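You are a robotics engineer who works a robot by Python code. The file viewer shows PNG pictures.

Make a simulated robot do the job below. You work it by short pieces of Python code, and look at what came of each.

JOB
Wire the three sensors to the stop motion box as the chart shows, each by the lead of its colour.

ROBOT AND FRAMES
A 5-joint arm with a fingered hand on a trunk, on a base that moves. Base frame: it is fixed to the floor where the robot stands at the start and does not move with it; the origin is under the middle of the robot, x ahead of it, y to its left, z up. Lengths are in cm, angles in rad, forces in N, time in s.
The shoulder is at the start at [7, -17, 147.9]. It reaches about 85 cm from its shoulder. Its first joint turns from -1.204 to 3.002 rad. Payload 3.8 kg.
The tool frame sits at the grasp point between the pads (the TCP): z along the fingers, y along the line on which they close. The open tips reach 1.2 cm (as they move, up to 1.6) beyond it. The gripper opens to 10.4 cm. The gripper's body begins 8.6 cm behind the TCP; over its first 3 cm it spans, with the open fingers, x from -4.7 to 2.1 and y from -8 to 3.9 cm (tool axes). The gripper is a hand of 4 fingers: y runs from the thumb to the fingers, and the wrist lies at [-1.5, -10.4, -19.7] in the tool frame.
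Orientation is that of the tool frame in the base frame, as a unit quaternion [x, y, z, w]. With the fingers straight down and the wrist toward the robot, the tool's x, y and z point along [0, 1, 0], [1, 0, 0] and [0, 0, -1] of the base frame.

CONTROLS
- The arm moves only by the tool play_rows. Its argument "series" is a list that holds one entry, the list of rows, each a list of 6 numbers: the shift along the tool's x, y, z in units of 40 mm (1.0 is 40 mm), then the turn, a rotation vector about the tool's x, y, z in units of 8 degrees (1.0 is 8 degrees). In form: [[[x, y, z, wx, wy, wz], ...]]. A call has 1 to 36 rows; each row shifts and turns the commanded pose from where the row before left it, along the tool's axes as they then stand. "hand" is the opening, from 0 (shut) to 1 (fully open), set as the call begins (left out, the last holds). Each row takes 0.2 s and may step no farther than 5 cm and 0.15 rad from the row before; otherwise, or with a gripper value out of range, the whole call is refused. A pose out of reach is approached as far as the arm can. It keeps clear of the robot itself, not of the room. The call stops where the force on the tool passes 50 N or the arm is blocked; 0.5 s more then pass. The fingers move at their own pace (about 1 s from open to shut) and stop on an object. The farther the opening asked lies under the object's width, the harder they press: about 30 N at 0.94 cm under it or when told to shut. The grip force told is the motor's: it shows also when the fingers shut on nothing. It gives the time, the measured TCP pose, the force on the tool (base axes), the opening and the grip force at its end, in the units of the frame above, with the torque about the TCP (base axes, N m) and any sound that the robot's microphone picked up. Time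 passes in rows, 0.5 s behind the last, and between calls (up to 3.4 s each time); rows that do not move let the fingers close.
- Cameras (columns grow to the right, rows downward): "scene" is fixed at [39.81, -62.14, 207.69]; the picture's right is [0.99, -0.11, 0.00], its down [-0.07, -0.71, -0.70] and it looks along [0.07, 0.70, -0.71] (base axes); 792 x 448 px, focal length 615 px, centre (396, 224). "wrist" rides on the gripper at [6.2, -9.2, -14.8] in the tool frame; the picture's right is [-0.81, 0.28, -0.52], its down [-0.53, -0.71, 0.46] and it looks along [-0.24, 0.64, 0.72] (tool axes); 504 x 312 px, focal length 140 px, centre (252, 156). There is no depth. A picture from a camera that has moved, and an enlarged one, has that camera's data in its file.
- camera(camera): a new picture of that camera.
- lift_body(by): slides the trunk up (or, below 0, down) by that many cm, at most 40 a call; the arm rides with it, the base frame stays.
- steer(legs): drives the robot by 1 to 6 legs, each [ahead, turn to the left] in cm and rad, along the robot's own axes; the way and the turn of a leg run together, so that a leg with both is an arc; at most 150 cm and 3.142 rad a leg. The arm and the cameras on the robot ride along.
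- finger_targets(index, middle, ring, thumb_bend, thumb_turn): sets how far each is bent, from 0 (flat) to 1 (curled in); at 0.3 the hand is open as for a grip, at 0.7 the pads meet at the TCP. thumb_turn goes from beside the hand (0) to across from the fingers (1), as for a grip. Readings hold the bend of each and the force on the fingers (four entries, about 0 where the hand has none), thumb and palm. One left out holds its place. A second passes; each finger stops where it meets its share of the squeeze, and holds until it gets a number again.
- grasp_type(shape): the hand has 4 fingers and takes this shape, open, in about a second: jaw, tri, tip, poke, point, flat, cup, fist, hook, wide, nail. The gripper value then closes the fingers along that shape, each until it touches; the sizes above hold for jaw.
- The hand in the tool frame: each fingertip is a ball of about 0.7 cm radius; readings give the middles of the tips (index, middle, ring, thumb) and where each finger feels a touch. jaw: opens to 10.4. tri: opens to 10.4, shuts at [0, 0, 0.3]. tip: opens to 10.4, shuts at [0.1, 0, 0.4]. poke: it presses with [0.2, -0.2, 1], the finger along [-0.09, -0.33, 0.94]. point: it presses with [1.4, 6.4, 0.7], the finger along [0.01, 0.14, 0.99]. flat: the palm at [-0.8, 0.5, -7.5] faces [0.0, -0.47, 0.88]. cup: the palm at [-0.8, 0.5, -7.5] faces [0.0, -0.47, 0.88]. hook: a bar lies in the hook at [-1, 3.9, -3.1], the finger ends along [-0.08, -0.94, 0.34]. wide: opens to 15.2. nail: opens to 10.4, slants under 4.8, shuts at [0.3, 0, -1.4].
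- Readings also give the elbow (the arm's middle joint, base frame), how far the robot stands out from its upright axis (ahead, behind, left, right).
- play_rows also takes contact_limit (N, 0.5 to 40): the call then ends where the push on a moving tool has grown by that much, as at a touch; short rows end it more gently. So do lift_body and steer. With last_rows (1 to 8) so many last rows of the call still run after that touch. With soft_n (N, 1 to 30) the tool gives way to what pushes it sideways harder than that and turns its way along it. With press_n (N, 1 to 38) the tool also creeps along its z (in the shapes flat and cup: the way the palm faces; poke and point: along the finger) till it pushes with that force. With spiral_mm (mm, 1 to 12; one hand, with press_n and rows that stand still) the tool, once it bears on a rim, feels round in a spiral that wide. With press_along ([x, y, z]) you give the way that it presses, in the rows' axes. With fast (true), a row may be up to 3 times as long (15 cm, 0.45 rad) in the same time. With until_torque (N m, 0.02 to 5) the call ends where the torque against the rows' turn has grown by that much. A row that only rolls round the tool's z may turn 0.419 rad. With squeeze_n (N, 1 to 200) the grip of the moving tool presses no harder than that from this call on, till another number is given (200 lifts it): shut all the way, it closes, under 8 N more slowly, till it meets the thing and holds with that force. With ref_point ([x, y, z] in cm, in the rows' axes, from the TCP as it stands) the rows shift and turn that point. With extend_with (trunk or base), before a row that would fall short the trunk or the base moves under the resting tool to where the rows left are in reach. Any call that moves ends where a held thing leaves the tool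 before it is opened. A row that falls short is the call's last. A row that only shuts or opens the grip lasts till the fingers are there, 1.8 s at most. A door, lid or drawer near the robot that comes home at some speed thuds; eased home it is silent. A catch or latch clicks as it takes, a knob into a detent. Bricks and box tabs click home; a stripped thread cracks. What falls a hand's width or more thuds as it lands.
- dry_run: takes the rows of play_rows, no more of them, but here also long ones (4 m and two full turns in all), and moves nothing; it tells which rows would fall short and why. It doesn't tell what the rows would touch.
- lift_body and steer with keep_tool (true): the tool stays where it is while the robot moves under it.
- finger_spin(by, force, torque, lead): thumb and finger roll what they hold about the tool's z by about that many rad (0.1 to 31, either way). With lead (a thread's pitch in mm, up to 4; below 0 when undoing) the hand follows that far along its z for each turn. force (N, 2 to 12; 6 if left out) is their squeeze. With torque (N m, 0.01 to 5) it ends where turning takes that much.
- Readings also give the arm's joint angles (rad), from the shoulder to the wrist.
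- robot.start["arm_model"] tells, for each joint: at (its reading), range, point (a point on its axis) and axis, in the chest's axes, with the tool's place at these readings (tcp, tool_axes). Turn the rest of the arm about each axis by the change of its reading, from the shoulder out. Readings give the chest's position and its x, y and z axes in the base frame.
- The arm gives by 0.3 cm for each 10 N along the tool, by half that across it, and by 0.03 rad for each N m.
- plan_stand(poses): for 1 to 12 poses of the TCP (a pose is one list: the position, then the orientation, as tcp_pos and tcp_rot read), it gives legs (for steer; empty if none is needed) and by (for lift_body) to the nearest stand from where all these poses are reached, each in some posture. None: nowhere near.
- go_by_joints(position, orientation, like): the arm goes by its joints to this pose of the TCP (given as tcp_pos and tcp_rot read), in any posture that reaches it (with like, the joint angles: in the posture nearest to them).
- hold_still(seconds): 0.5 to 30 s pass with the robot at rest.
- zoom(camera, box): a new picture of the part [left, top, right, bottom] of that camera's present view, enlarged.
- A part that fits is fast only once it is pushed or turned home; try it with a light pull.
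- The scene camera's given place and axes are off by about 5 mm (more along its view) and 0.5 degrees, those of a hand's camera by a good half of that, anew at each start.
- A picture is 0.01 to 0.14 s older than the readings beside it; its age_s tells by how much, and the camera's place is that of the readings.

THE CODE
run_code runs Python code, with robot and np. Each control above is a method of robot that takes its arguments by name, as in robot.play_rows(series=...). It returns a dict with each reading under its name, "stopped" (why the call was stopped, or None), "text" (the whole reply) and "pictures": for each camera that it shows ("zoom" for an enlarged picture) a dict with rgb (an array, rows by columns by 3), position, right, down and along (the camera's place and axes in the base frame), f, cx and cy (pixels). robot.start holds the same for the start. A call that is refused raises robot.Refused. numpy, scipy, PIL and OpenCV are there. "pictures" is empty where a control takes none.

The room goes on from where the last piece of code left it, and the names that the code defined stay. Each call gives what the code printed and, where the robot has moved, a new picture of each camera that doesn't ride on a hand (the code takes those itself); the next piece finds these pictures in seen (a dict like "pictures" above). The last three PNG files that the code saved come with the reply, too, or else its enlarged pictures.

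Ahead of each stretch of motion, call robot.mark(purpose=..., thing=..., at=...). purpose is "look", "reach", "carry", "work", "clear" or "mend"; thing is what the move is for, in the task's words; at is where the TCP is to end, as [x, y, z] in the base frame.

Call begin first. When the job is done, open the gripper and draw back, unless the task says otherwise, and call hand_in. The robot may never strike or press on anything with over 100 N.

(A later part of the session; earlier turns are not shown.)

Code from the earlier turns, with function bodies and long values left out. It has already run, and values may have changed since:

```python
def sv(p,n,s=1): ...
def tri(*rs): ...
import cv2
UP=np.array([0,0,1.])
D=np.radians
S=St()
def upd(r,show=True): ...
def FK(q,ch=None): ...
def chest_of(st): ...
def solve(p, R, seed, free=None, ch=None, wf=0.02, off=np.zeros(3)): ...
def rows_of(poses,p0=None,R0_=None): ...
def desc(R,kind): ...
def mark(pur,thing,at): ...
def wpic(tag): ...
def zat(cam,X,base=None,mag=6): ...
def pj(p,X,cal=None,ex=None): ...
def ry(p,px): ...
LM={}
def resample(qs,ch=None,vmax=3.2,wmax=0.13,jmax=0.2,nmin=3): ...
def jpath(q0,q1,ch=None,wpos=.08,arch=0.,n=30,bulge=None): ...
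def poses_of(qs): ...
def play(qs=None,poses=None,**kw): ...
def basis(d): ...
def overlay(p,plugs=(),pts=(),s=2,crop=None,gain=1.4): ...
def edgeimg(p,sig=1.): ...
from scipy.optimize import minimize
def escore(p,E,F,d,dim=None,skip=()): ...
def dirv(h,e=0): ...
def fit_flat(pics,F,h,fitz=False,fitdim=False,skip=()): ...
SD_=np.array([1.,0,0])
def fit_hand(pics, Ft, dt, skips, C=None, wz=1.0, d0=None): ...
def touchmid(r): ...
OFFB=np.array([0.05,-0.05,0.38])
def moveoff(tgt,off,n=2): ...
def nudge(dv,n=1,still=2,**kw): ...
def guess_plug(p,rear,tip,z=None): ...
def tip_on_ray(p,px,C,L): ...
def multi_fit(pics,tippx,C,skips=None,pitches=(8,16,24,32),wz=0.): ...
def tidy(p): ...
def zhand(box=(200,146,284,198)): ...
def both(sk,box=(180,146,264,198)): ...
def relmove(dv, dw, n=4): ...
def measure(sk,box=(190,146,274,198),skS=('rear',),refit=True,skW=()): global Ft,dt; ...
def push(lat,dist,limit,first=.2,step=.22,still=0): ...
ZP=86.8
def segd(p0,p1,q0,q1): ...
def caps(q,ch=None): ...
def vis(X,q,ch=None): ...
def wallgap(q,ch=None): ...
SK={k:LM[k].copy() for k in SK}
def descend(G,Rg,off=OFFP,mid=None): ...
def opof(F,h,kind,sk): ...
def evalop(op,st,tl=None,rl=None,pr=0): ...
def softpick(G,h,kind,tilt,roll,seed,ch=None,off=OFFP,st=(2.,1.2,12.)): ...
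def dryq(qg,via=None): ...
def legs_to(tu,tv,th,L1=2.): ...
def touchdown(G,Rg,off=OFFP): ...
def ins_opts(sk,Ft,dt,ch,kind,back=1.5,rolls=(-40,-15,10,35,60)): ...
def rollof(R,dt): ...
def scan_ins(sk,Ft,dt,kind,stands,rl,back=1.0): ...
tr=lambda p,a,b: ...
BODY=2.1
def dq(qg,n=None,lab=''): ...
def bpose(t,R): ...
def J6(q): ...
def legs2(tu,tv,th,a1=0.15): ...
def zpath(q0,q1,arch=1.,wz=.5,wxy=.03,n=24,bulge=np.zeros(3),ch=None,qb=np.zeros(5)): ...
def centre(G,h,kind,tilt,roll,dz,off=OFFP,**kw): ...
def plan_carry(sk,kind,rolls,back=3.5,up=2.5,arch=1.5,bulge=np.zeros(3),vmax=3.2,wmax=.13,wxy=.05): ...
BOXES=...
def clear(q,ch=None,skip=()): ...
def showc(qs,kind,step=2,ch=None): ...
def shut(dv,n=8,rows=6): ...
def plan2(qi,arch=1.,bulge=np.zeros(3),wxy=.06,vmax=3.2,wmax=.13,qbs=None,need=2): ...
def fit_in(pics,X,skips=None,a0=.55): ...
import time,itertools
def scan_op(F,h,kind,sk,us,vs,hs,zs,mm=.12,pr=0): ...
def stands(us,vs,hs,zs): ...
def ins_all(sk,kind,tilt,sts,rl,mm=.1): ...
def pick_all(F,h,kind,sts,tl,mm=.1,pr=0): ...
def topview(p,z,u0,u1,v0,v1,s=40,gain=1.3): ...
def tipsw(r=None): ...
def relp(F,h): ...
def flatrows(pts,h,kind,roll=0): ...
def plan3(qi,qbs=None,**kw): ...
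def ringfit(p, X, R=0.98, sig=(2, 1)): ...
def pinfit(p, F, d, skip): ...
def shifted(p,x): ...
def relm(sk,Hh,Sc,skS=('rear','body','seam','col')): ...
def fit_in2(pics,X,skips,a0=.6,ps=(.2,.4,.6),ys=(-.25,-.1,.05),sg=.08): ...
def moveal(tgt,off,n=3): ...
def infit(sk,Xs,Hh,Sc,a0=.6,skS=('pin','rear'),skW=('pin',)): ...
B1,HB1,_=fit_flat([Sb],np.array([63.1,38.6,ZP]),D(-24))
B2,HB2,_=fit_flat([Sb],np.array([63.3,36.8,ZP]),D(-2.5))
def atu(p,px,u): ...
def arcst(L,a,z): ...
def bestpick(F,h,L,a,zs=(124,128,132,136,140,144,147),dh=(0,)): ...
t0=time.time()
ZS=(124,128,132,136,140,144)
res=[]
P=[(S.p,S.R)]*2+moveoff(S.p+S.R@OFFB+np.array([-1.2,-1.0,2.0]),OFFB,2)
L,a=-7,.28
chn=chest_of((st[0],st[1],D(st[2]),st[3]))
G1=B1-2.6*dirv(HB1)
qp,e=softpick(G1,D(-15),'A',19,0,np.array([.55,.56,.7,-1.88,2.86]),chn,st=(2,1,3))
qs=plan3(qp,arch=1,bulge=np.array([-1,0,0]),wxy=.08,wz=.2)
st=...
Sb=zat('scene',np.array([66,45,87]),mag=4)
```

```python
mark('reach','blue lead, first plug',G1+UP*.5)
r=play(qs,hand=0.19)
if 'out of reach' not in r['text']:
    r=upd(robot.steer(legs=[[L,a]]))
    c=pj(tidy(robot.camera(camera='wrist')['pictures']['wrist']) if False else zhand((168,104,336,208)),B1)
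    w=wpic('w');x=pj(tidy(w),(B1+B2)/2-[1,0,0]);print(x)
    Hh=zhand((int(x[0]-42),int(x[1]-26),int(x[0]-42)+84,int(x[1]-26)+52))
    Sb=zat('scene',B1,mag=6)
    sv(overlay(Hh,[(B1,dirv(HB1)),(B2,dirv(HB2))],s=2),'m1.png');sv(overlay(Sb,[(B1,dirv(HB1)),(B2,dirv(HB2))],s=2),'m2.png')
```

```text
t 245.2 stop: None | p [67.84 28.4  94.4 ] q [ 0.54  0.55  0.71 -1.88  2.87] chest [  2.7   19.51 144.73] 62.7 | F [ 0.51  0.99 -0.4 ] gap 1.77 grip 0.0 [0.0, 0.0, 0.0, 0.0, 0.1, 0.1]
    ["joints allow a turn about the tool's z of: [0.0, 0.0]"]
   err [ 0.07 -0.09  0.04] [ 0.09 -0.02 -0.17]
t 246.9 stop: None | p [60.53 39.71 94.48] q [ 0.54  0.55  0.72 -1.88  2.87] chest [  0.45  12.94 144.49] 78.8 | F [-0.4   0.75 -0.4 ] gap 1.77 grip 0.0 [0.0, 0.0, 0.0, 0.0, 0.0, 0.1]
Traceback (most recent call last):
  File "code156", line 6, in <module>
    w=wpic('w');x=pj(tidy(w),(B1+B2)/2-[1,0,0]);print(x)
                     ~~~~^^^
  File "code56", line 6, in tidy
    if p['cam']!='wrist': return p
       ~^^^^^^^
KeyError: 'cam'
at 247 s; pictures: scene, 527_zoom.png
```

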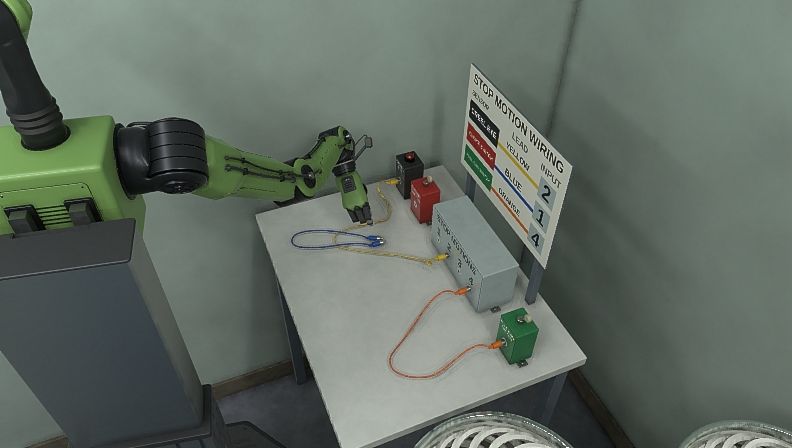

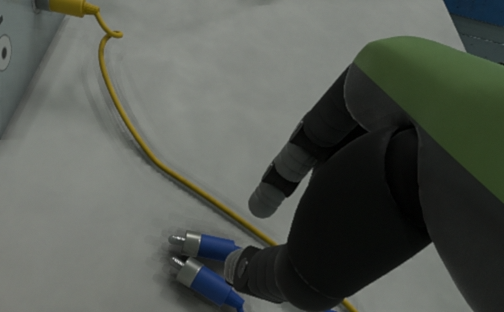

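```python
Hh=zhand((200,168,284,220));Sb=zat('scene',B1,mag=6)
B1,HB1,_=fit_flat([Hh],B1,HB1);B2,HB2,_=fit_flat([Hh],B2,HB2,skip=('rear',));print(B1,np.degrees(HB1),B2,np.degrees(HB2))
sv(overlay(Hh,[(B1,dirv(HB1)),(B2,dirv(HB2))],s=3,gain=1.7),'m1.png');sv(overlay(Sb,[(B1,dirv(HB1)),(B2,dirv(HB2))],s=4,crop=(B1,900,600)),'m2.png')
print(S.r['fingertips'],desc(S.R,'A'))
for dz in (6,7,8,9):
    ch=(S.cp-[0,0,dz],S.cR)
    for hh in (-15,-19):
        q,e=softpick(B1-2.15*dirv(HB1),D(hh),'A',21,0,S.q,ch,st=(2,1,3));print(dz,hh,q,e,desc(FK(q,ch)[1],'A'))
```

```text
[62.98 38.62 86.8 ] -22.997096683053126 [63.1 36.9 86.8] -3.6325026258206767
[[0.01, 1.73, 0.41], [-0.9, -0.43, -4.67], [-2.52, -0.75, -5.48], [0.0, -1.76, 0.23]] {'yhead': np.float64(-104.8), 'yroll': np.float64(-0.1), 'tilt': np.float64(17.9)}
6 -15 [ 0.56  0.55  0.64 -1.81  2.87] [-0.14 -0.75 -3.52] {'yhead': np.float64(-105.1), 'yroll': np.float64(-0.8), 'tilt': np.float64(17.5)}
6 -19 [ 0.62  0.55  0.53 -1.79  2.91] [ 0.07 -0.82 -3.26] {'yhead': np.float64(-108.9), 'yroll': np.float64(-0.8), 'tilt': np.float64(17.7)}
7 -15 [ 0.54  0.55  0.7  -1.87  2.88] [-0.16 -0.5  -2.65] {'yhead': np.float64(-105.2), 'yroll': np.float64(-0.5), 'tilt': np.float64(18.4)}
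7 -19 [ 0.59  0.55  0.61 -1.85  2.92] [-0.06 -0.47 -2.28] {'yhead': np.float64(-109.1), 'yroll': np.float64(-0.5), 'tilt': np.float64(18.7)}
8 -15 [ 0.52  0.56  0.77 -1.91  2.88] [-0.14 -0.32 -1.86] {'yhead': np.float64(-105.1), 'yroll': np.float64(-0.3), 'tilt': np.float64(19.1)}
8 -19 [ 0.57  0.56  0.68 -1.9   2.93] [-0.08 -0.25 -1.39] {'yhead': np.float64(-109.1), 'yroll': np.float64(-0.3), 'tilt': np.float64(19.6)}
9 -15 [ 0.51  0.57  0.83 -1.95  2.89] [-0.09 -0.19 -1.15] {'yhead': np.float64(-105.1), 'yroll': np.float64(-0.2), 'tilt': np.float64(19.8)}
9 -19 [ 0.55  0.56  0.74 -1.94  2.94] [-0.04 -0.1  -0.61] {'yhead': np.float64(-109.0), 'yroll': np.float64(-0.1), 'tilt': np.float64(20.4)}
at 247 s; pictures: m1.png, m2.png
```

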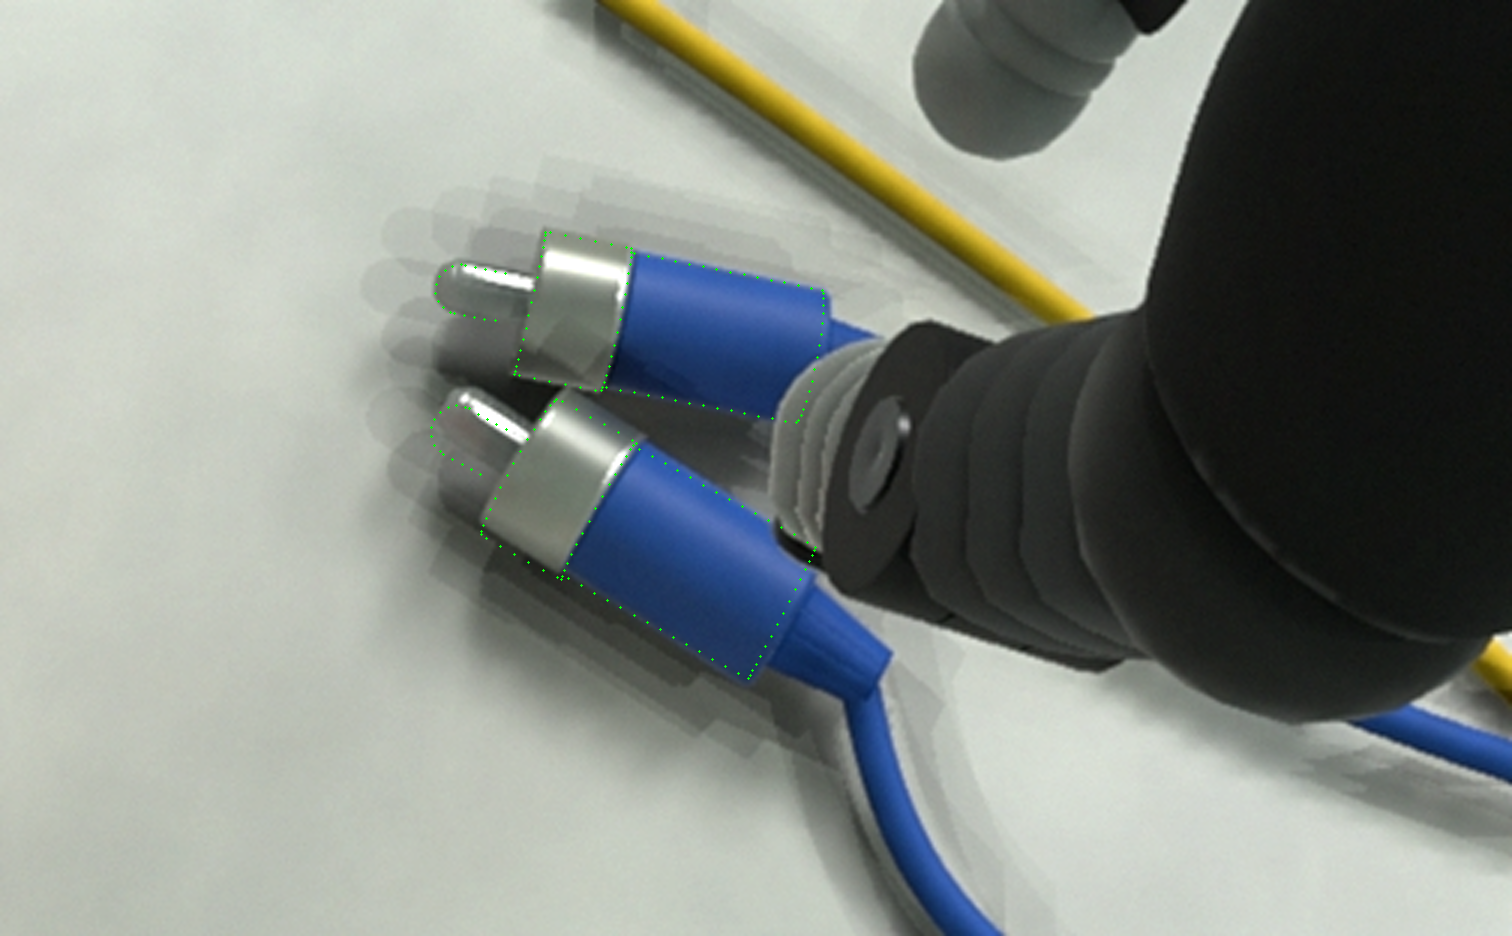

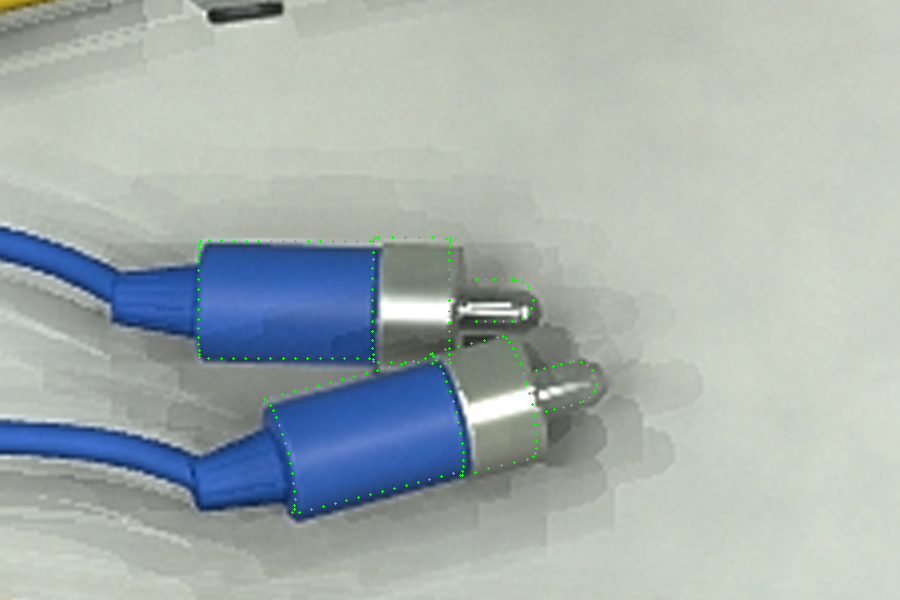

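```python
B1=np.array([62.98,38.58,ZP]);HB1=D(-24);d=dirv(HB1);nl=np.array([d[1],-d[0],0])
r=upd(robot.lift_body(by=-5.6));relp(B1,HB1)
Hh=zhand((196,152,280,204));Bn,Hn,_=fit_flat([Hh],B1,HB1);print(Bn,np.degrees(Hn))
if np.linalg.norm(Bn-B1)<.3: B1=(B1+Bn)/2
q=S.q;qs=[]
for s_,lat,z,hh in ((2.9,-.25,1.2,-17),(2.85,-.25,.75,-18),(2.65,-.22,.42,-18),(2.4,-.18,.18,-18),(2.15,-.12,.05,-18),(2.15,-.12,-.2,-18)):
    q,e=softpick(B1-s_*d+nl*lat+UP*z,D(hh),'A',19,0,q,None,st=(2,1,4));qs.append(q)
print(q,desc(FK(q)[1],'A'))
P=[FK(q)[:2] for q in qs];t=robot.dry_run(series=[rows_of(P)])['text'].split('\n')[0];print(t)
if t.startswith('every'):
    r=play(poses=P,contact_limit=3);print(r.get('touch'))
    Hh=zhand((196,146,280,198));Sb=zat('scene',B1,mag=6)
    B1,HB1,_=fit_flat([Hh],B1,HB1);print(B1,np.degrees(HB1));relp(B1,HB1)
    sv(overlay(Hh,[(B1,dirv(HB1))],s=2,gain=1.7),'m1.png');sv(overlay(Sb,[(B1,dirv(HB1))],s=3,crop=(B1,900,600)),'m2.png')
```

```text
t 248.2 stop: None | p [60.52 39.57 88.81] q [ 0.54  0.55  0.72 -1.88  2.87] chest [  0.3   13.12 138.96] 78.8 | F [-0.32  0.31 -0.3 ] gap 1.77 grip 0.1 [0.0, 0.0, 0.0, 0.1, 0.0, 0.1]
index s 2.24 lat 1.78 z 88.42
thumb s 2.86 lat -1.66 z 88.59
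[62.94 38.56 86.8 ] -23.406627893130125
[ 0.66  0.55  0.45 -1.73  2.87] {'yhead': np.float64(-107.7), 'yroll': np.float64(-0.7), 'tilt': np.float64(15.7)}
every row is in reach
t 250.0 stop: stopped in row 6: the force on the tool changed by as much as was asked; the commanded pose now lies on the row's line, as far along as the tool got | p [60.76 39.55 87.27] q [ 0.65  0.55  0.48 -1.76  2.88] chest [  0.31  13.12 138.95] 78.8 | F [ 1.81 -0.24 -0.2 ] gap 1.82 grip 0.1 [0.3, 0.0, 0.0, 0.1, 0.0, 0.0]
    ["joints allow a turn about the tool's z of: [0.175, 0.0]", "stopped in row 6: the force on the tool changed by as much as was asked; the commanded pose now lies on the row's line, as far along as the tool got"]
   err [-0.17  0.03  0.32] [-0.31  0.4   0.08]
None
[63.34 38.38 86.8 ] -24.530731917397098
index s 2.51 lat 1.7 z 86.86
thumb s 2.98 lat -1.75 z 87.06
at 250 s; pictures: scene, m1.png, m2.png
```

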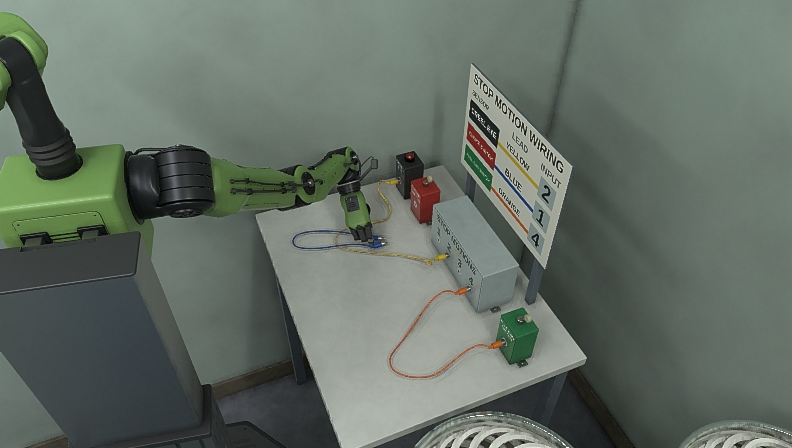

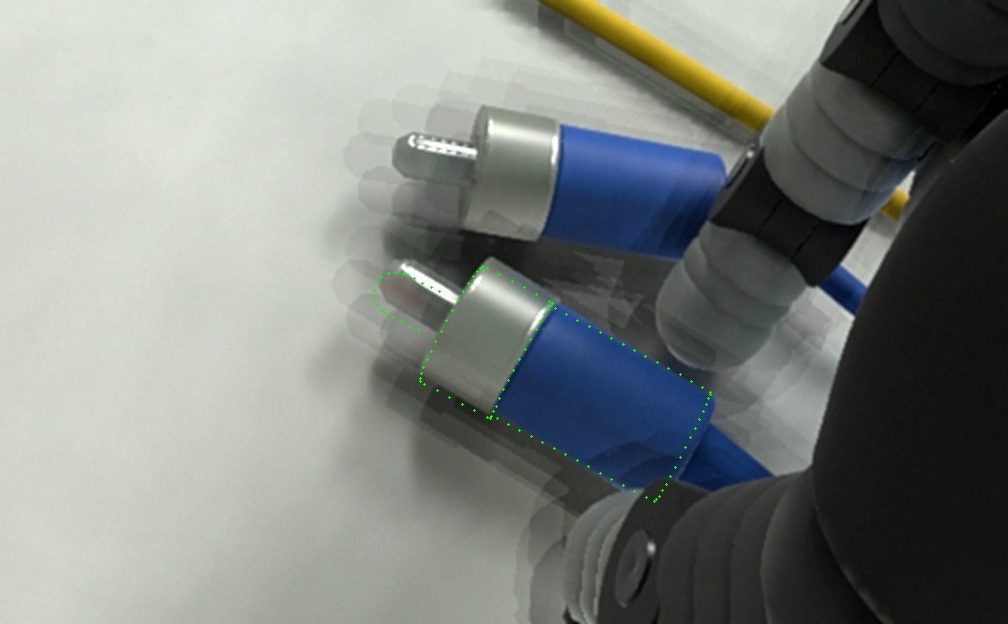

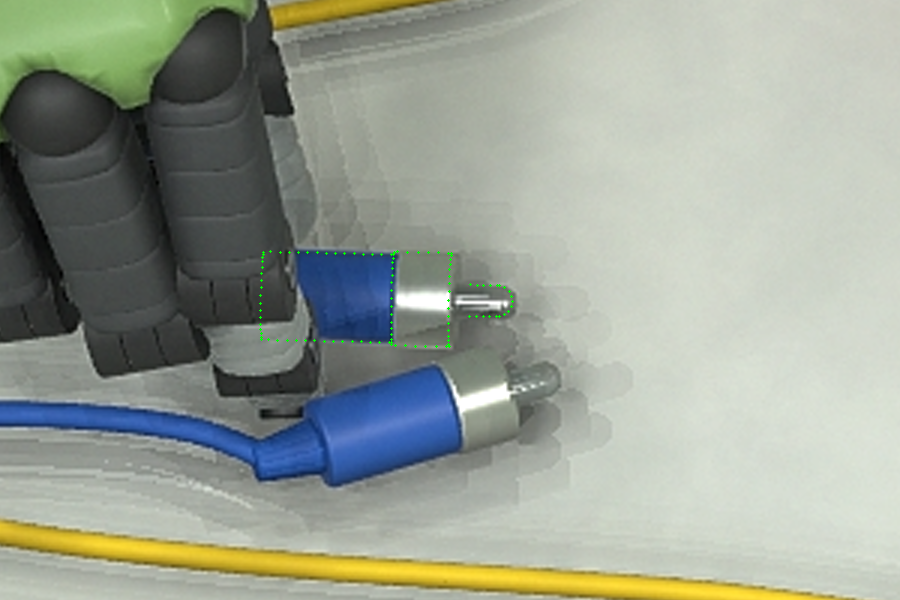

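```python
d=dirv(HB1);nl=np.array([d[1],-d[0],0]);q=S.q;qs=[]
for s_,z,ro in ((2.4,.13,1.),(2.05,.08,2.)):
    q,e=softpick(B1-s_*d+nl*(-.08)+UP*z,D(-19.5),'A',18,ro,q,None,st=(2,.6,5));qs.append(q)
print(q,desc(FK(q)[1],'A'))
P=[FK(q)[:2] for q in qs];t=robot.dry_run(series=[rows_of(P)])['text'].split('\n')[0];print(t)
```

```text
[ 0.71  0.57  0.36 -1.7   2.78] {'yhead': np.float64(-105.6), 'yroll': np.float64(0.2), 'tilt': np.float64(12.3)}
every row is in reach
at 250 s; pictures: scene
```

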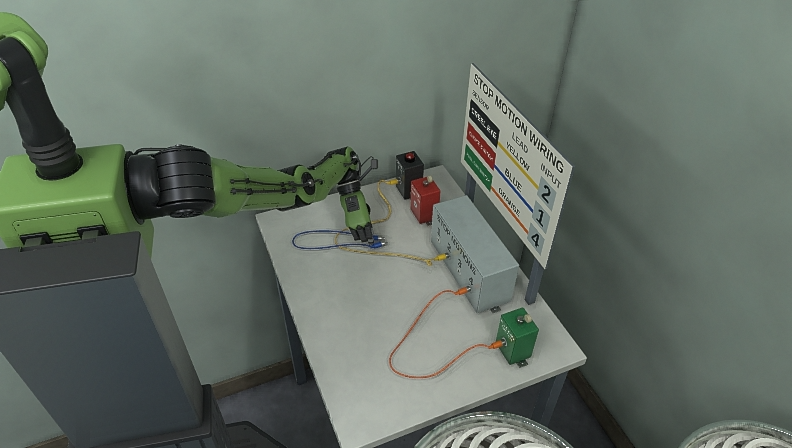

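```python
q=S.q;qs=[]
for s_,z in ((2.4,.16),(2.05,.12)):
    q,e=softpick(B1-s_*d+nl*(-.08)+UP*z,D(-18.5),'A',18,-1,q,None,st=(2,1,3));qs.append(q)
print(q,desc(FK(q)[1],'A'))
P=[FK(q)[:2] for q in qs]
r=play(poses=P,contact_limit=3);print(r.get('touch'))
Hh=zhand((196,146,280,198));Sb=zat('scene',B1,mag=6)
B1,HB1,_=fit_flat([Hh],B1,HB1);print(B1,np.degrees(HB1));relp(B1,HB1)
sv(overlay(Hh,[(B1,dirv(HB1))],s=2,gain=1.7),'m1.png');sv(overlay(Sb,[(B1,dirv(HB1))],s=3,crop=(B1,900,600)),'m2.png')
Ft=S.R.T@(B1-S.p);dt=S.R.T@dirv(HB1);print(Ft,dt)
for dz in (0,-2,-4,-6):
    ch=(S.cp+[0,0,dz],S.cR)
    for b in (3.5,.3):
        for q in ins_opts('red',Ft,dt,ch,'A',back=b,rolls=(10,)):
            if q[0]>0: print(dz,b,q,round(rollof(FK(q,ch)[1],dt)),clear(q,ch),clear(q,ch,skip=('red',)),vis(SK['red']-SD_*(b+.2),q,ch))
```

```text
[ 0.64  0.56  0.49 -1.75  2.89] {'yhead': np.float64(-108.4), 'yroll': np.float64(-1.2), 'tilt': np.float64(17.3)}
t 251.5 stop: None | p [61.65 39.26 87.35] q [ 0.64  0.56  0.48 -1.74  2.89] chest [  0.31  13.12 138.95] 78.8 | F [0.45 0.8  0.4 ] gap 1.81 grip 0.0 [0.4, 0.0, 0.1, 0.1, 0.1, 0.0]
    ['touch: [[-0.39, 1.79, 1.07], -, -, -]', "joints allow a turn about the tool's z of: [0.175, 0.0]"]
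   err [ 0.27 -0.01  0.09] [ 0.15 -0.11  0.14]
[[-0.39, 1.79, 1.07], None, None, None]
[63.56 38.28 86.8 ] -27.121524443391383
index s 1.75 lat 1.68 z 86.92
thumb s 2.34 lat -1.76 z 87.17
[1.86 0.34 1.14] [0.95 0.15 0.29]
0 3.5 [ 0.58  0.67  0.68 -1.55  2.47] 9 (('palm2', 'red'), 4.8) (('palm2', 'feel'), 6.2) ('palm2', np.float64(0.4))
-2 3.5 [ 0.57  0.68  0.76 -1.64  2.45] 8 (('palm2', 'red'), 4.8) (('palm2', 'feel'), 6.2) ('palm2', np.float64(0.5))
-2 0.3 [ 0.69  0.71  0.54 -1.46  2.4 ] 11 (('palm2', 'red'), 1.6) (('palm2', 'feel'), 3.0) ('palm2', np.float64(0.0))
-4 3.5 [ 0.57  0.7   0.82 -1.71  2.43] 7 (('palm2', 'red'), 4.8) (('palm2', 'feel'), 6.2) ('palm2', np.float64(0.6))
-4 0.3 [ 0.67  0.73  0.62 -1.55  2.39] 10 (('palm2', 'red'), 1.6) (('palm2', 'feel'), 3.0) ('palm2', np.float64(0.2))
-6 3.5 [ 0.57  0.71  0.88 -1.78  2.42] 6 (('palm2', 'red'), 4.8) (('palm2', 'feel'), 6.2) ('palm2', np.float64(0.7))
-6 0.3 [ 0.67  0.74  0.69 -1.63  2.37] 9 (('palm2', 'red'), 1.6) (('palm2', 'feel'), 3.0) ('palm2', np.float64(0.3))
at 252 s; pictures: scene, m1.png, m2.png
```

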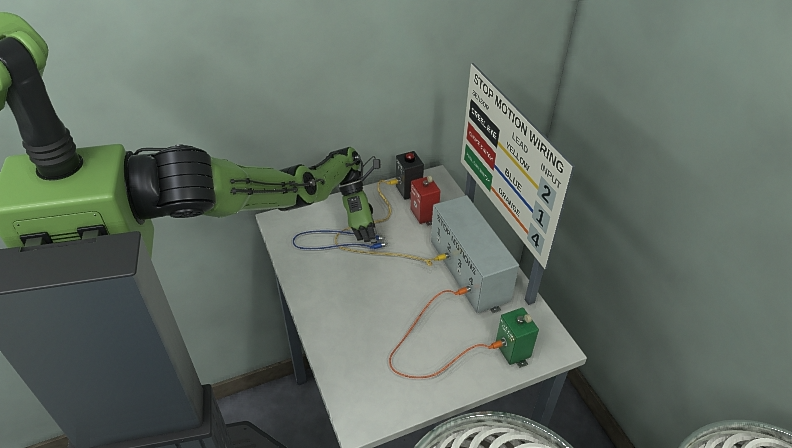

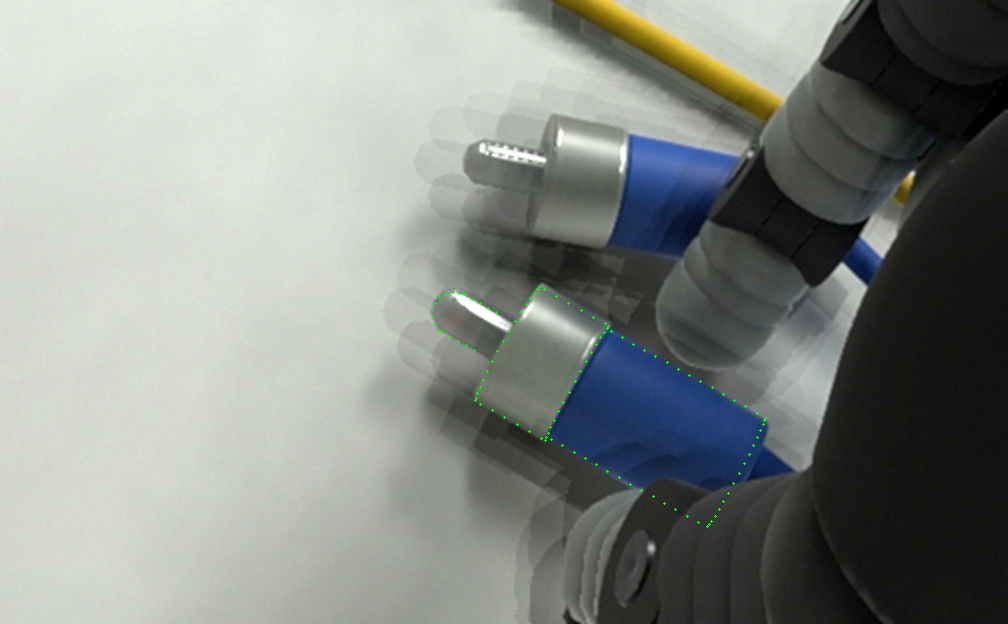

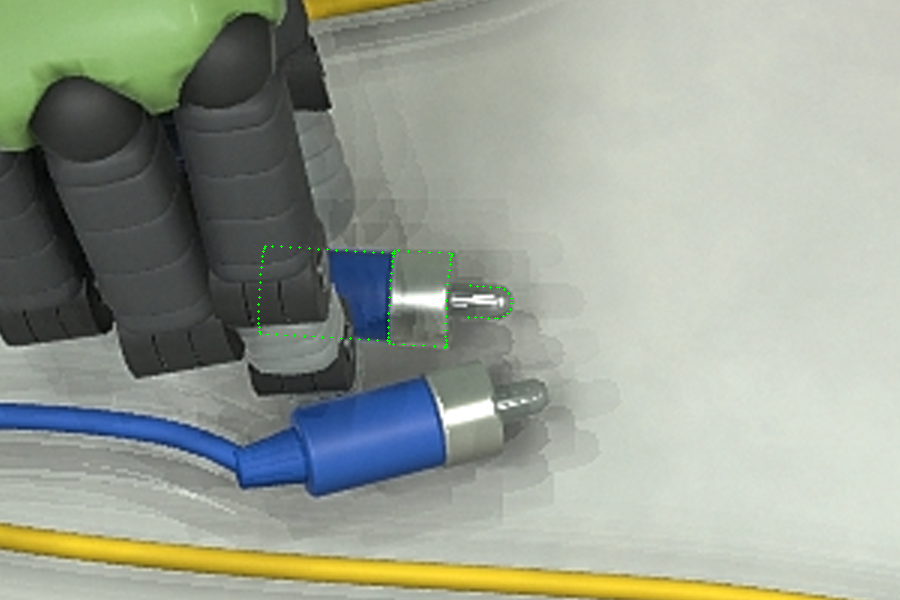

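```python
r=shut(np.array([0,0,-.05]),9,5)
Hh=zhand((196,146,280,198))
Ft,dt=fit_hand([Hh],Ft,dt,[()],touchmid(S.r) if r.get('touch') and r['touch'][0] and r['touch'][3] else None,wz=2);print(Ft,dt)
sv(overlay(Hh,[(S.p+S.R@Ft,S.R@dt)],s=2,gain=1.7),'m1.png')
if 0.9<r['finger_gap']<1.6:
    ch=(S.cp+[0,0,-4],S.cR)
    qi=[q for q in ins_opts('red',Ft,dt,ch,'A',back=3.5,rolls=(10,)) if q[0]>0][0];print(qi)
    qu,e=solve(S.p+np.array([0,.1,2.2]),S.R,S.q,free=dt)
    qs=resample(jpath(S.q,qu,n=3)+zpath(qu,qi,arch=.5,wxy=.1,wz=.3)[1:],vmax=2.6,wmax=.12)
    t=robot.dry_run(series=[rows_of(poses_of(qs))])['text'].split('\n')[0];print(t,len(qs),min(clear(q)[1] for q in qs))
    if t.startswith('every'):
        mark('carry','blue lead to the choke switch',FK(qi,ch)[0])
        r=play(qs)
        if r['finger_gap']>.9 and 'out of reach' not in r['text']:
            r=upd(robot.lift_body(by=-4.0))
            Hh,Sc=both('red',(190,146,274,198))
            Ft,dt=fit_hand([Hh],Ft,dt,[()],touchmid(S.r),wz=.2);print(Ft,dt)
            rel,dw=relm('red',Hh,Sc,skS=('rear','body','seam'));print(dw,S.p+S.R@Ft-LM['red'])
```

```text
t 253.2 stop: None | p [61.4  39.34 87.15] q [ 0.64  0.56  0.48 -1.74  2.89] chest [  0.28  13.13 138.96] 78.8 | F [-0.59  0.81  1.  ] gap 1.04 grip 3.8 [4.3, 0.0, 0.0, 0.0, 3.9, 0.0]
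    ['mean force: [0.25, -0.24, 1.93]', 'touch: [[0.1, 0.74, 0.67], -, -, [-0.07, -0.73, 0.41]]', "joints allow a turn about the tool's z of: [0.175, 0.0]"]
   err [-0.25  0.08 -0.15] [-0.01  0.15  0.02]
[0.1, 1.1, 0.48] [0.01, -1.29, 0.3] [[0.1, 0.74, 0.67], None, None, [-0.07, -0.73, 0.41]]
[1.88 0.43 1.1 ] [0.93 0.2  0.29]
[ 0.53  0.7   0.88 -1.7   2.41]
every row is in reach 8 5.3
t 255.1 stop: None | p [70.06 43.26 95.43] q [ 0.54  0.7   0.87 -1.7   2.4 ] chest [  0.31  13.1  138.96] 78.8 | F [ 0.4   0.29 -0.1 ] gap 1.04 grip 3.9 [3.3, 0.0, 0.0, 0.0, 3.6, 0.0]
    ['touch: [[0.08, 0.64, 0.5], -, -, [-0.11, -0.61, 0.4]]', "joints allow a turn about the tool's z of: [0.0, 0.0]"]
   err [ 0.13  0.08 -0.07] [ 0.08 -0.52  0.06]
t 256.2 stop: None | p [70.07 43.15 91.37] q [ 0.54  0.7   0.86 -1.69  2.41] chest [  0.35  13.   135.19] 78.8 | F [-0.78 -0.49  0.2 ] gap 1.04 grip 4.7 [3.4, 0.0, 0.1, 0.1, 3.5, 0.0]
    ['touch: [[0.18, 0.6, 0.5], -, -, [-0.07, -0.69, 0.38]]']
[ 2.08 -0.04  0.85] [0.96 0.06 0.26]
ring shifts [2.11 4.72 1.04] [0.86 0.09 1.04] pin shifts [ 0. -0.] [ 4.77 -7.21]
socket-map [-0.01  0.02 -0.07] [0.07, 0.07] pin-model [0.11 0.07 0.28] [0.16, 0.16] => collar-socket [-3.27  0.42  0.6 ]
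[0.99 0.14 0.05] [-3.35  0.42  0.2 ]
at 256 s; pictures: scene, m1.png, m.png, s.png
```

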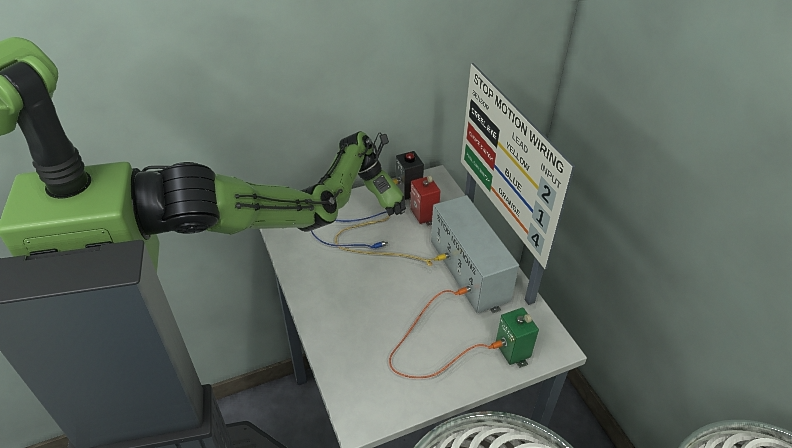

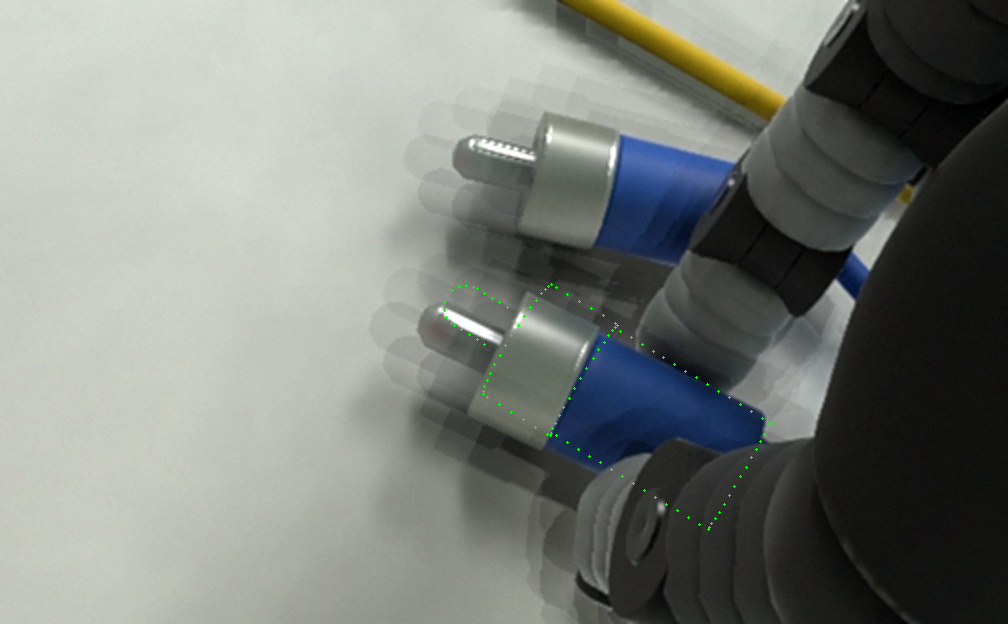

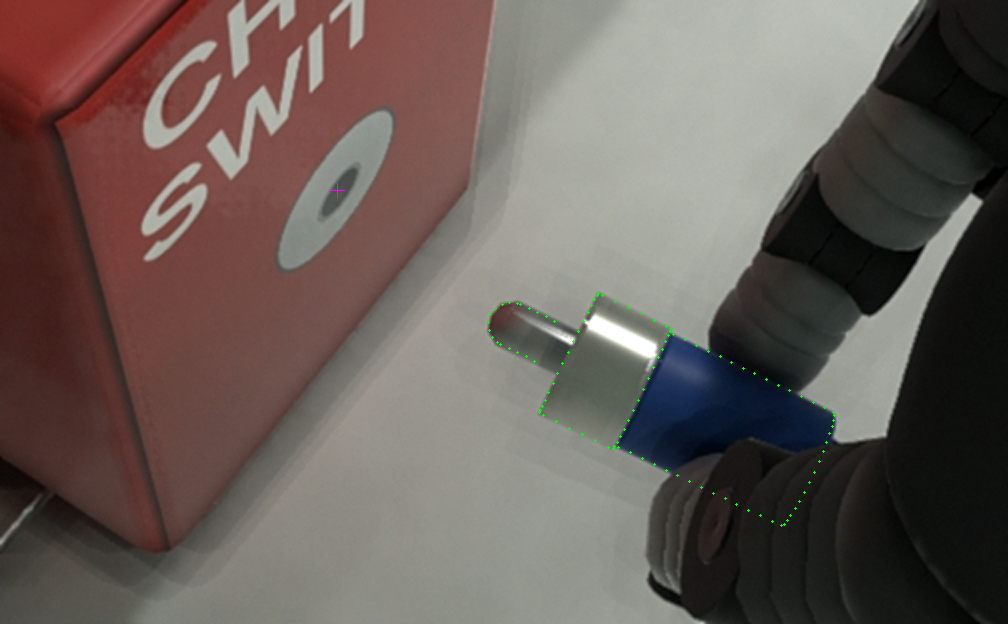

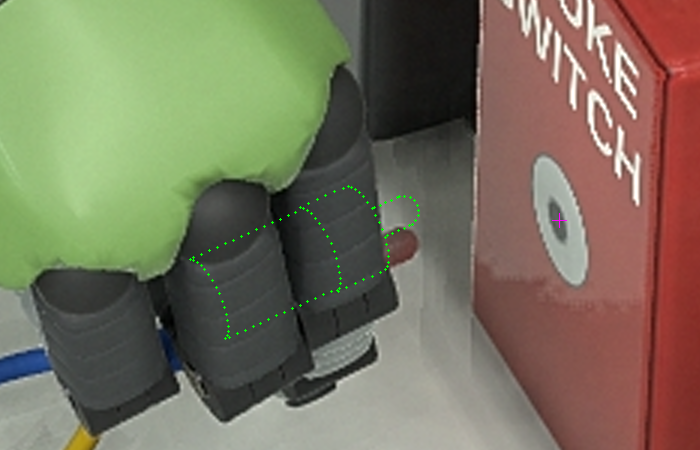

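```python
Fw=Hh['tp']+Hh['tR']@Ft;dw=Hh['tR']@dt;tip=Fw+.7*dw
def refit(sk,Hh,Sc,ps,skS=('rear','body','seam','col','front')):
    # ps: image shift of the pin in the scene picture (start value); the depth along the wrist ray comes from the scene view
    global Ft,dt
    Fw=Hh['tp']+Hh['tR']@Ft;dw=Hh['tR']@dt;tip=Fw+.7*dw
    ch_,xh=ringfit(Hh,LM[sk]);cs_,xs=ringfit(Sc,LM[sk])
    ps=np.array(ps,float)
    E=edgeimg(Sc,1);f=lambda x:-escore(shifted(Sc,x),E,Fw,dw,None,skS)+np.sum((x-ps)**2)*.3
    ps=minimize(f,ps,method='Nelder-Mead',options=dict(initial_simplex=np.vstack([ps,ps+np.eye(2)*.7]),xatol=.02,fatol=.02)).x
    X,e1=tri(ry(Hh,ch_),ry(Sc,cs_));pH=pj(Hh,tip);T,e2=tri(ry(Hh,pH),ry(Sc,pj(Sc,tip)+ps))
    o,dr=ry(Hh,pH);Tw=o+dr*((T-o)@dr)
    print('ps',ps,'socket-map',X-LM[sk],e1,'tip-model',T-tip,e2,'tip-socket',T-X)
    Tt=Hh['tR'].T@(Tw-Hh['tp']);Eh=edgeimg(Hh,1);a,b=basis(dt);C=touchmid(S.r)
    def un(x): d=dt+a*x[0]+b*x[1];d=d/np.linalg.norm(d);return Tt-.7*d,d
    g=lambda x:-escore(Hh,Eh,Hh['tp']+Hh['tR']@un(x)[0],Hh['tR']@un(x)[1],None,())+2*np.sum((np.cross(C-un(x)[0],un(x)[1])/.12)**2)
    x=min((minimize(g,x0,method='Nelder-Mead',options=dict(initial_simplex=np.vstack([x0,x0+np.eye(2)*.03]),xatol=.002,fatol=.02)) for x0 in np.array([[0,0],[.06,0],[-.06,0],[0,.06],[0,-.06]])),key=lambda r:r.fun).x
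    Ft,dt=un(x);F2=Hh['tp']+Hh['tR']@Ft;d2=Hh['tR']@dt
    A=overlay(Hh,[(F2,d2)],s=2);B=overlay(shifted(Sc,ps),[(Fw,dw)],s=3)
    for im,c,s in((A,ch_,2),(B,cs_,3)): cv2.drawMarker(im['rgb'],(int(round(c[0]*s-.5)),int(round(c[1]*s-.5))),(255,0,255),cv2.MARKER_CROSS,15,1)
    c=(pj(Sc,Fw)*3).astype(int);sv(A,'m.png');sv(np.ascontiguousarray(B['rgb'][max(c[1]-250,0):c[1]+200,max(c[0]-350,0):c[0]+350]),'s.png')
    rel=T-.7*d2-X;print('Ft',Ft,dt,'rel',rel,'dir',d2,'C off',np.cross(C-Ft,dt));return rel,d2
rel,dw=refit('red',Hh,Sc,(4.3,4.0))
```

```text
ps [4.73 3.55] socket-map [-0.01  0.02 -0.07] [0.07, 0.07] tip-model [ 0.12 -0.11 -0.22] [0.08, 0.08] tip-socket [-2.57  0.33  0.14]
Ft [2.03 0.1  1.07] [0.97 0.05 0.25] rel [-3.26  0.23  0.1 ] dir [0.99 0.14 0.06] C off [-0.   -0.12  0.04]
at 256 s; pictures: m.png, s.png
```

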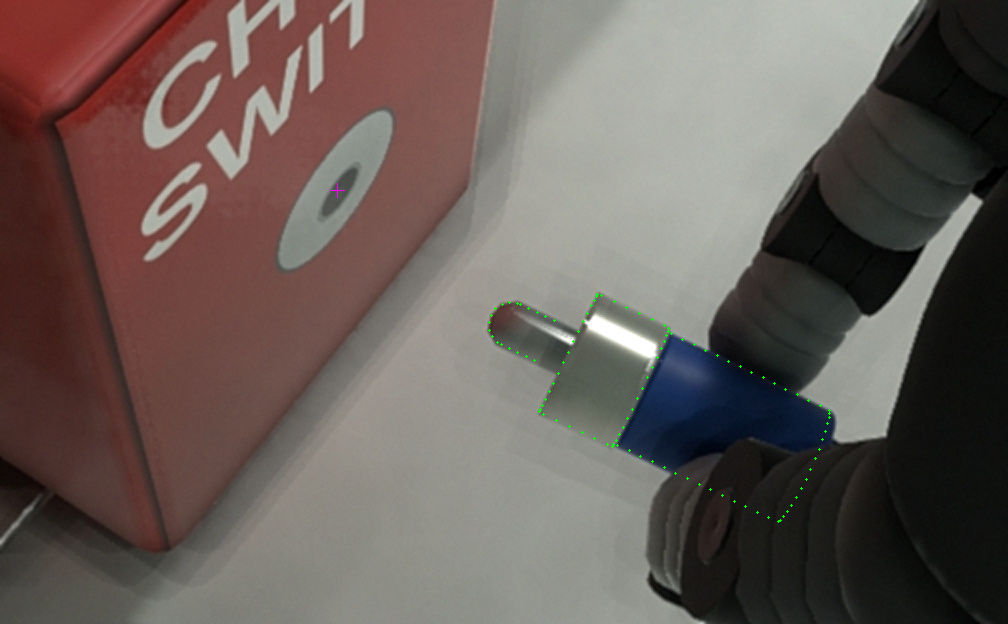

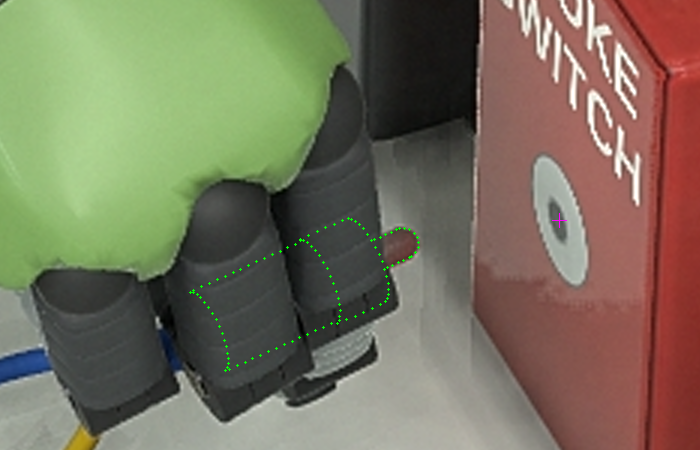

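```python
for dz in (0,-2,-4,-6,-9):
    ch=(S.cp+[0,0,dz],S.cR)
    for b in (1.3,.2):
        o=[q for q in ins_opts('red',Ft,dt,ch,'A',back=b,rolls=(10,)) if q[0]>0]
        if not o: print(dz,b,'none')
        for q in o: print(dz,b,q,round(rollof(FK(q,ch)[1],dt)),clear(q,ch),clear(q,ch,skip=('red',)),vis(SK['red']-SD_*(b-.5),q,ch))
```

```text
0 1.3 [ 0.77  0.71  0.48 -1.56  2.42] 11 (('palm2', 'red'), 2.6) (('palm2', 'feel'), 4.0) ('palm2', np.float64(0.5))
0 0.2 none
-2 1.3 [ 0.76  0.73  0.57 -1.65  2.4 ] 10 (('palm2', 'red'), 2.7) (('palm2', 'feel'), 4.0) ('palm2', np.float64(0.7))
-2 0.2 [ 0.8   0.74  0.48 -1.58  2.39] 11 (('palm2', 'red'), 1.5) (('palm2', 'feel'), 2.9) ('palm2', np.float64(0.5))
-4 1.3 [ 0.75  0.74  0.64 -1.73  2.39] 9 (('palm2', 'red'), 2.7) (('palm2', 'feel'), 4.0) ('palm2', np.float64(0.8))
-4 0.2 [ 0.79  0.75  0.57 -1.67  2.37] 10 (('palm2', 'red'), 1.6) (('palm2', 'feel'), 2.9) ('palm2', np.float64(0.6))
-6 1.3 [ 0.75  0.76  0.71 -1.8   2.38] 8 (('palm2', 'red'), 2.7) (('palm2', 'feel'), 4.0) ('palm2', np.float64(0.8))
-6 0.2 [ 0.79  0.77  0.64 -1.74  2.36] 10 (('palm2', 'red'), 1.6) (('palm2', 'feel'), 2.9) ('palm2', np.float64(0.6))
-9 1.3 [ 0.75  0.78  0.79 -1.89  2.35] 8 (('palm2', 'red'), 2.7) (('palm2', 'feel'), 4.0) ('palm2', np.float64(0.9))
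-9 0.2 [ 0.79  0.79  0.72 -1.84  2.34] 9 (('palm2', 'red'), 1.6) (('palm2', 'feel'), 2.9) ('palm2', np.float64(0.7))
at 256 s; pictures: none, as the robot has not moved
```

```python
F0=S.p+S.R@Ft
r=upd(robot.lift_body(by=-3.5,keep_tool=True))
rel=rel+(S.p+S.R@Ft-F0);dw=S.R@dt;print(rel,dw)
if abs(S.cp[2]-131.7)<1.2 and r['finger_gap']>.9:
    mark('work','blue plug into the choke switch',S.p+np.array([3.,0,0]))
    P=relmove(np.array([-1.4,0,0])-rel,dw,n=4)
    t=robot.dry_run(series=[rows_of(P)])['text'].split('\n')[0];print(t)
    if t.startswith('every'):
        r=play(poses=P,contact_limit=4);print(r.get('touch'))
        Hh,Sc=both('red',(190,146,274,198))
        Ft,dt=fit_hand([Hh],Ft,dt,[()],None,wz=1);print(Ft,dt)
        rel,dw=refit('red',Hh,Sc,(3,0))
```

```text
t 256.9 stop: None | p [70.11 43.24 91.52] q [ 0.54  0.71  0.89 -1.73  2.4 ] chest [  0.27  13.03 133.98] 78.8 | F [ 0.2   0.99 -0.8 ] gap 1.04 grip 4.0 [3.5, 0.0, 0.0, 0.1, 3.5, 0.0]
    ['touch: [[0.07, 0.63, 0.55], -, -, [-0.08, -0.64, 0.42]]', 'out of reach, approached as far as the arm can: row 1']
[-3.22  0.31  0.25] [0.99 0.14 0.06]
at 257 s; pictures: scene
```

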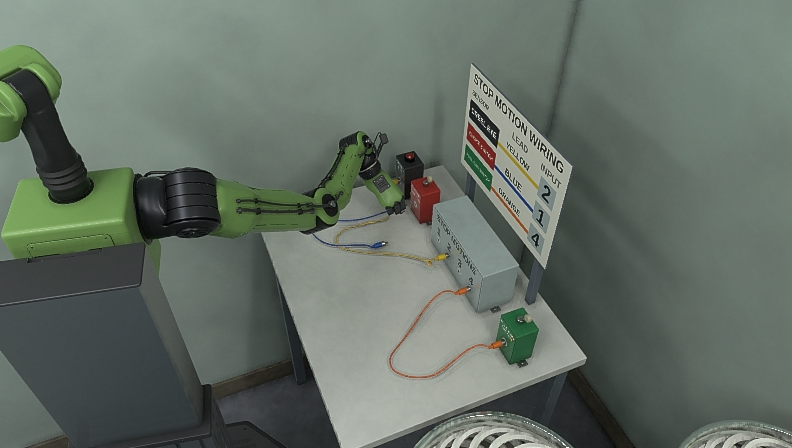

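```python
Pt=relmove(np.array([-0.1,0,0])-rel,dw,n=6)
t=robot.dry_run(series=[rows_of(Pt)])['text'].split('\n')[0];print(t)
print(ins_opts('red',Ft,dt,(S.cp,S.cR),'A',back=.2,rolls=(10,)))
if t.startswith('every'):
    mark('work','blue plug into the choke switch',S.p+np.array([2.7,0,0]))
    P=relmove(np.array([-1.4,0,0])-rel,dw,n=4)
    r=play(poses=P,contact_limit=4);print(r.get('touch'))
    Hh,Sc=both('red',(190,146,274,198))
    Ft,dt=fit_hand([Hh],Ft,dt,[()],None,wz=1);print(Ft,dt)
    rel,dw=refit('red',Hh,Sc,(3,0))
```

```text
every row is in reach
[array([ 0.81,  0.74,  0.44, -1.54,  2.39])]
t 258.6 stop: None | p [71.99 43.41 91.42] q [ 0.75  0.72  0.55 -1.62  2.42] chest [  0.25  13.02 134.  ] 78.8 | F [ 0.33 -0.62  0.  ] gap 1.06 grip 3.6 [3.4, 0.1, 0.0, 0.0, 3.2, 0.1]
    ['touch: [[0.13, 0.73, 0.46], -, -, [-0.01, -0.71, 0.38]]', "joints allow a turn about the tool's z of: [0.0, -0.349]"]
   err [0.07 0.19 0.01] [-0.07  0.23 -0.06]
[[0.13, 0.73, 0.46], None, None, [-0.01, -0.71, 0.38]]
[ 2.12 -0.03  0.75] [0.96 0.09 0.27]
ps [3.87 0.61] socket-map [ 0.04  0.05 -0.09] [0.04, 0.04] tip-model [ 0.09 -0.05 -0.06] [0.09, 0.09] tip-socket [-0.64  0.19  0.25]
Ft [2.1  0.01 0.82] [0.96 0.08 0.26] rel [-1.34  0.21  0.25] dir [ 1.   -0.03 -0.01] C off [ 0.03  0.14 -0.16]
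at 259 s; pictures: scene, m.png, s.png
```

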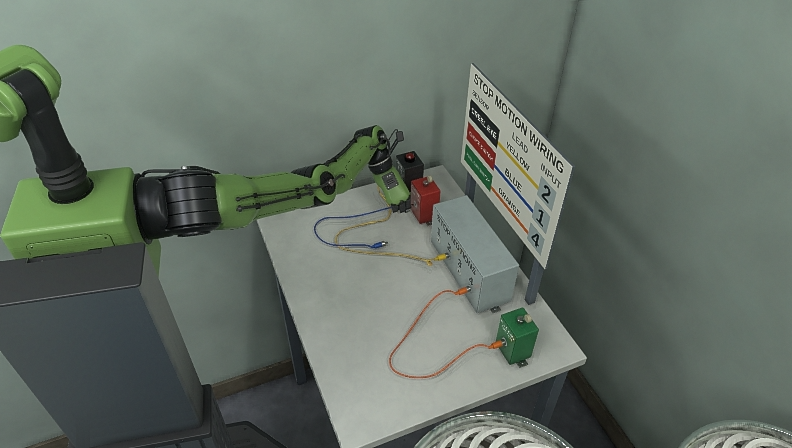

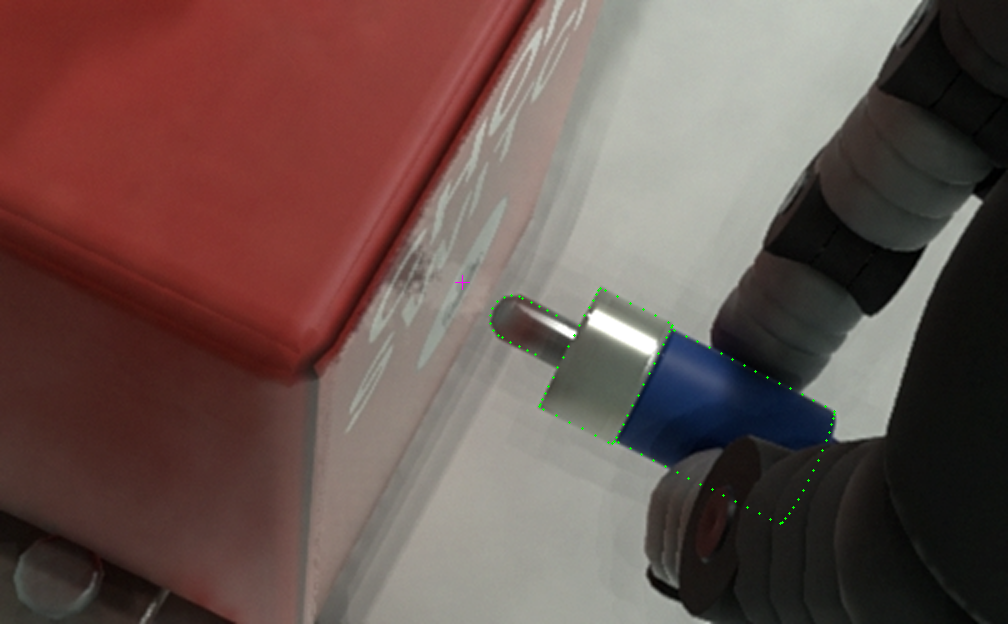

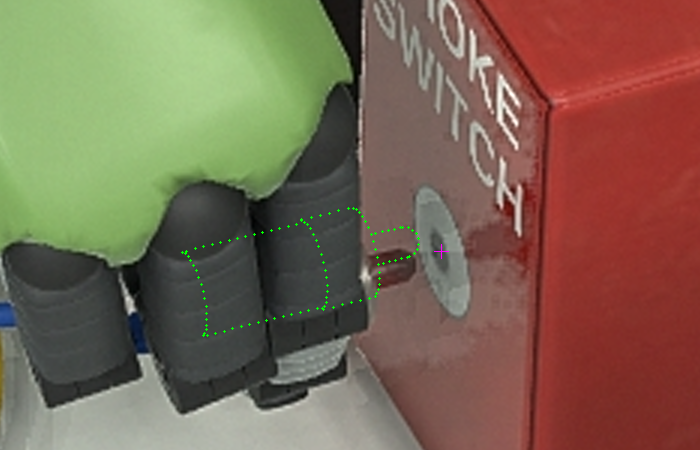

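```python
Ft=np.array([2.12,-.03,.75]);dt=np.array([.96,.09,.27]);dt/=np.linalg.norm(dt)
rel,dw=refit('red',Hh,Sc,(3.6,7.5))
```

```text
ps [3.23 8.21] socket-map [ 0.04  0.05 -0.09] [0.04, 0.04] tip-model [ 0.06 -0.17 -0.42] [0.04, 0.04] tip-socket [-0.67  0.07 -0.12]
Ft [2.02 0.22 1.15] [0.97 0.07 0.24] rel [-1.37  0.08 -0.12] dir [ 1.   -0.02  0.01] C off [-0.   -0.24  0.07]
at 259 s; pictures: m.png, s.png
```

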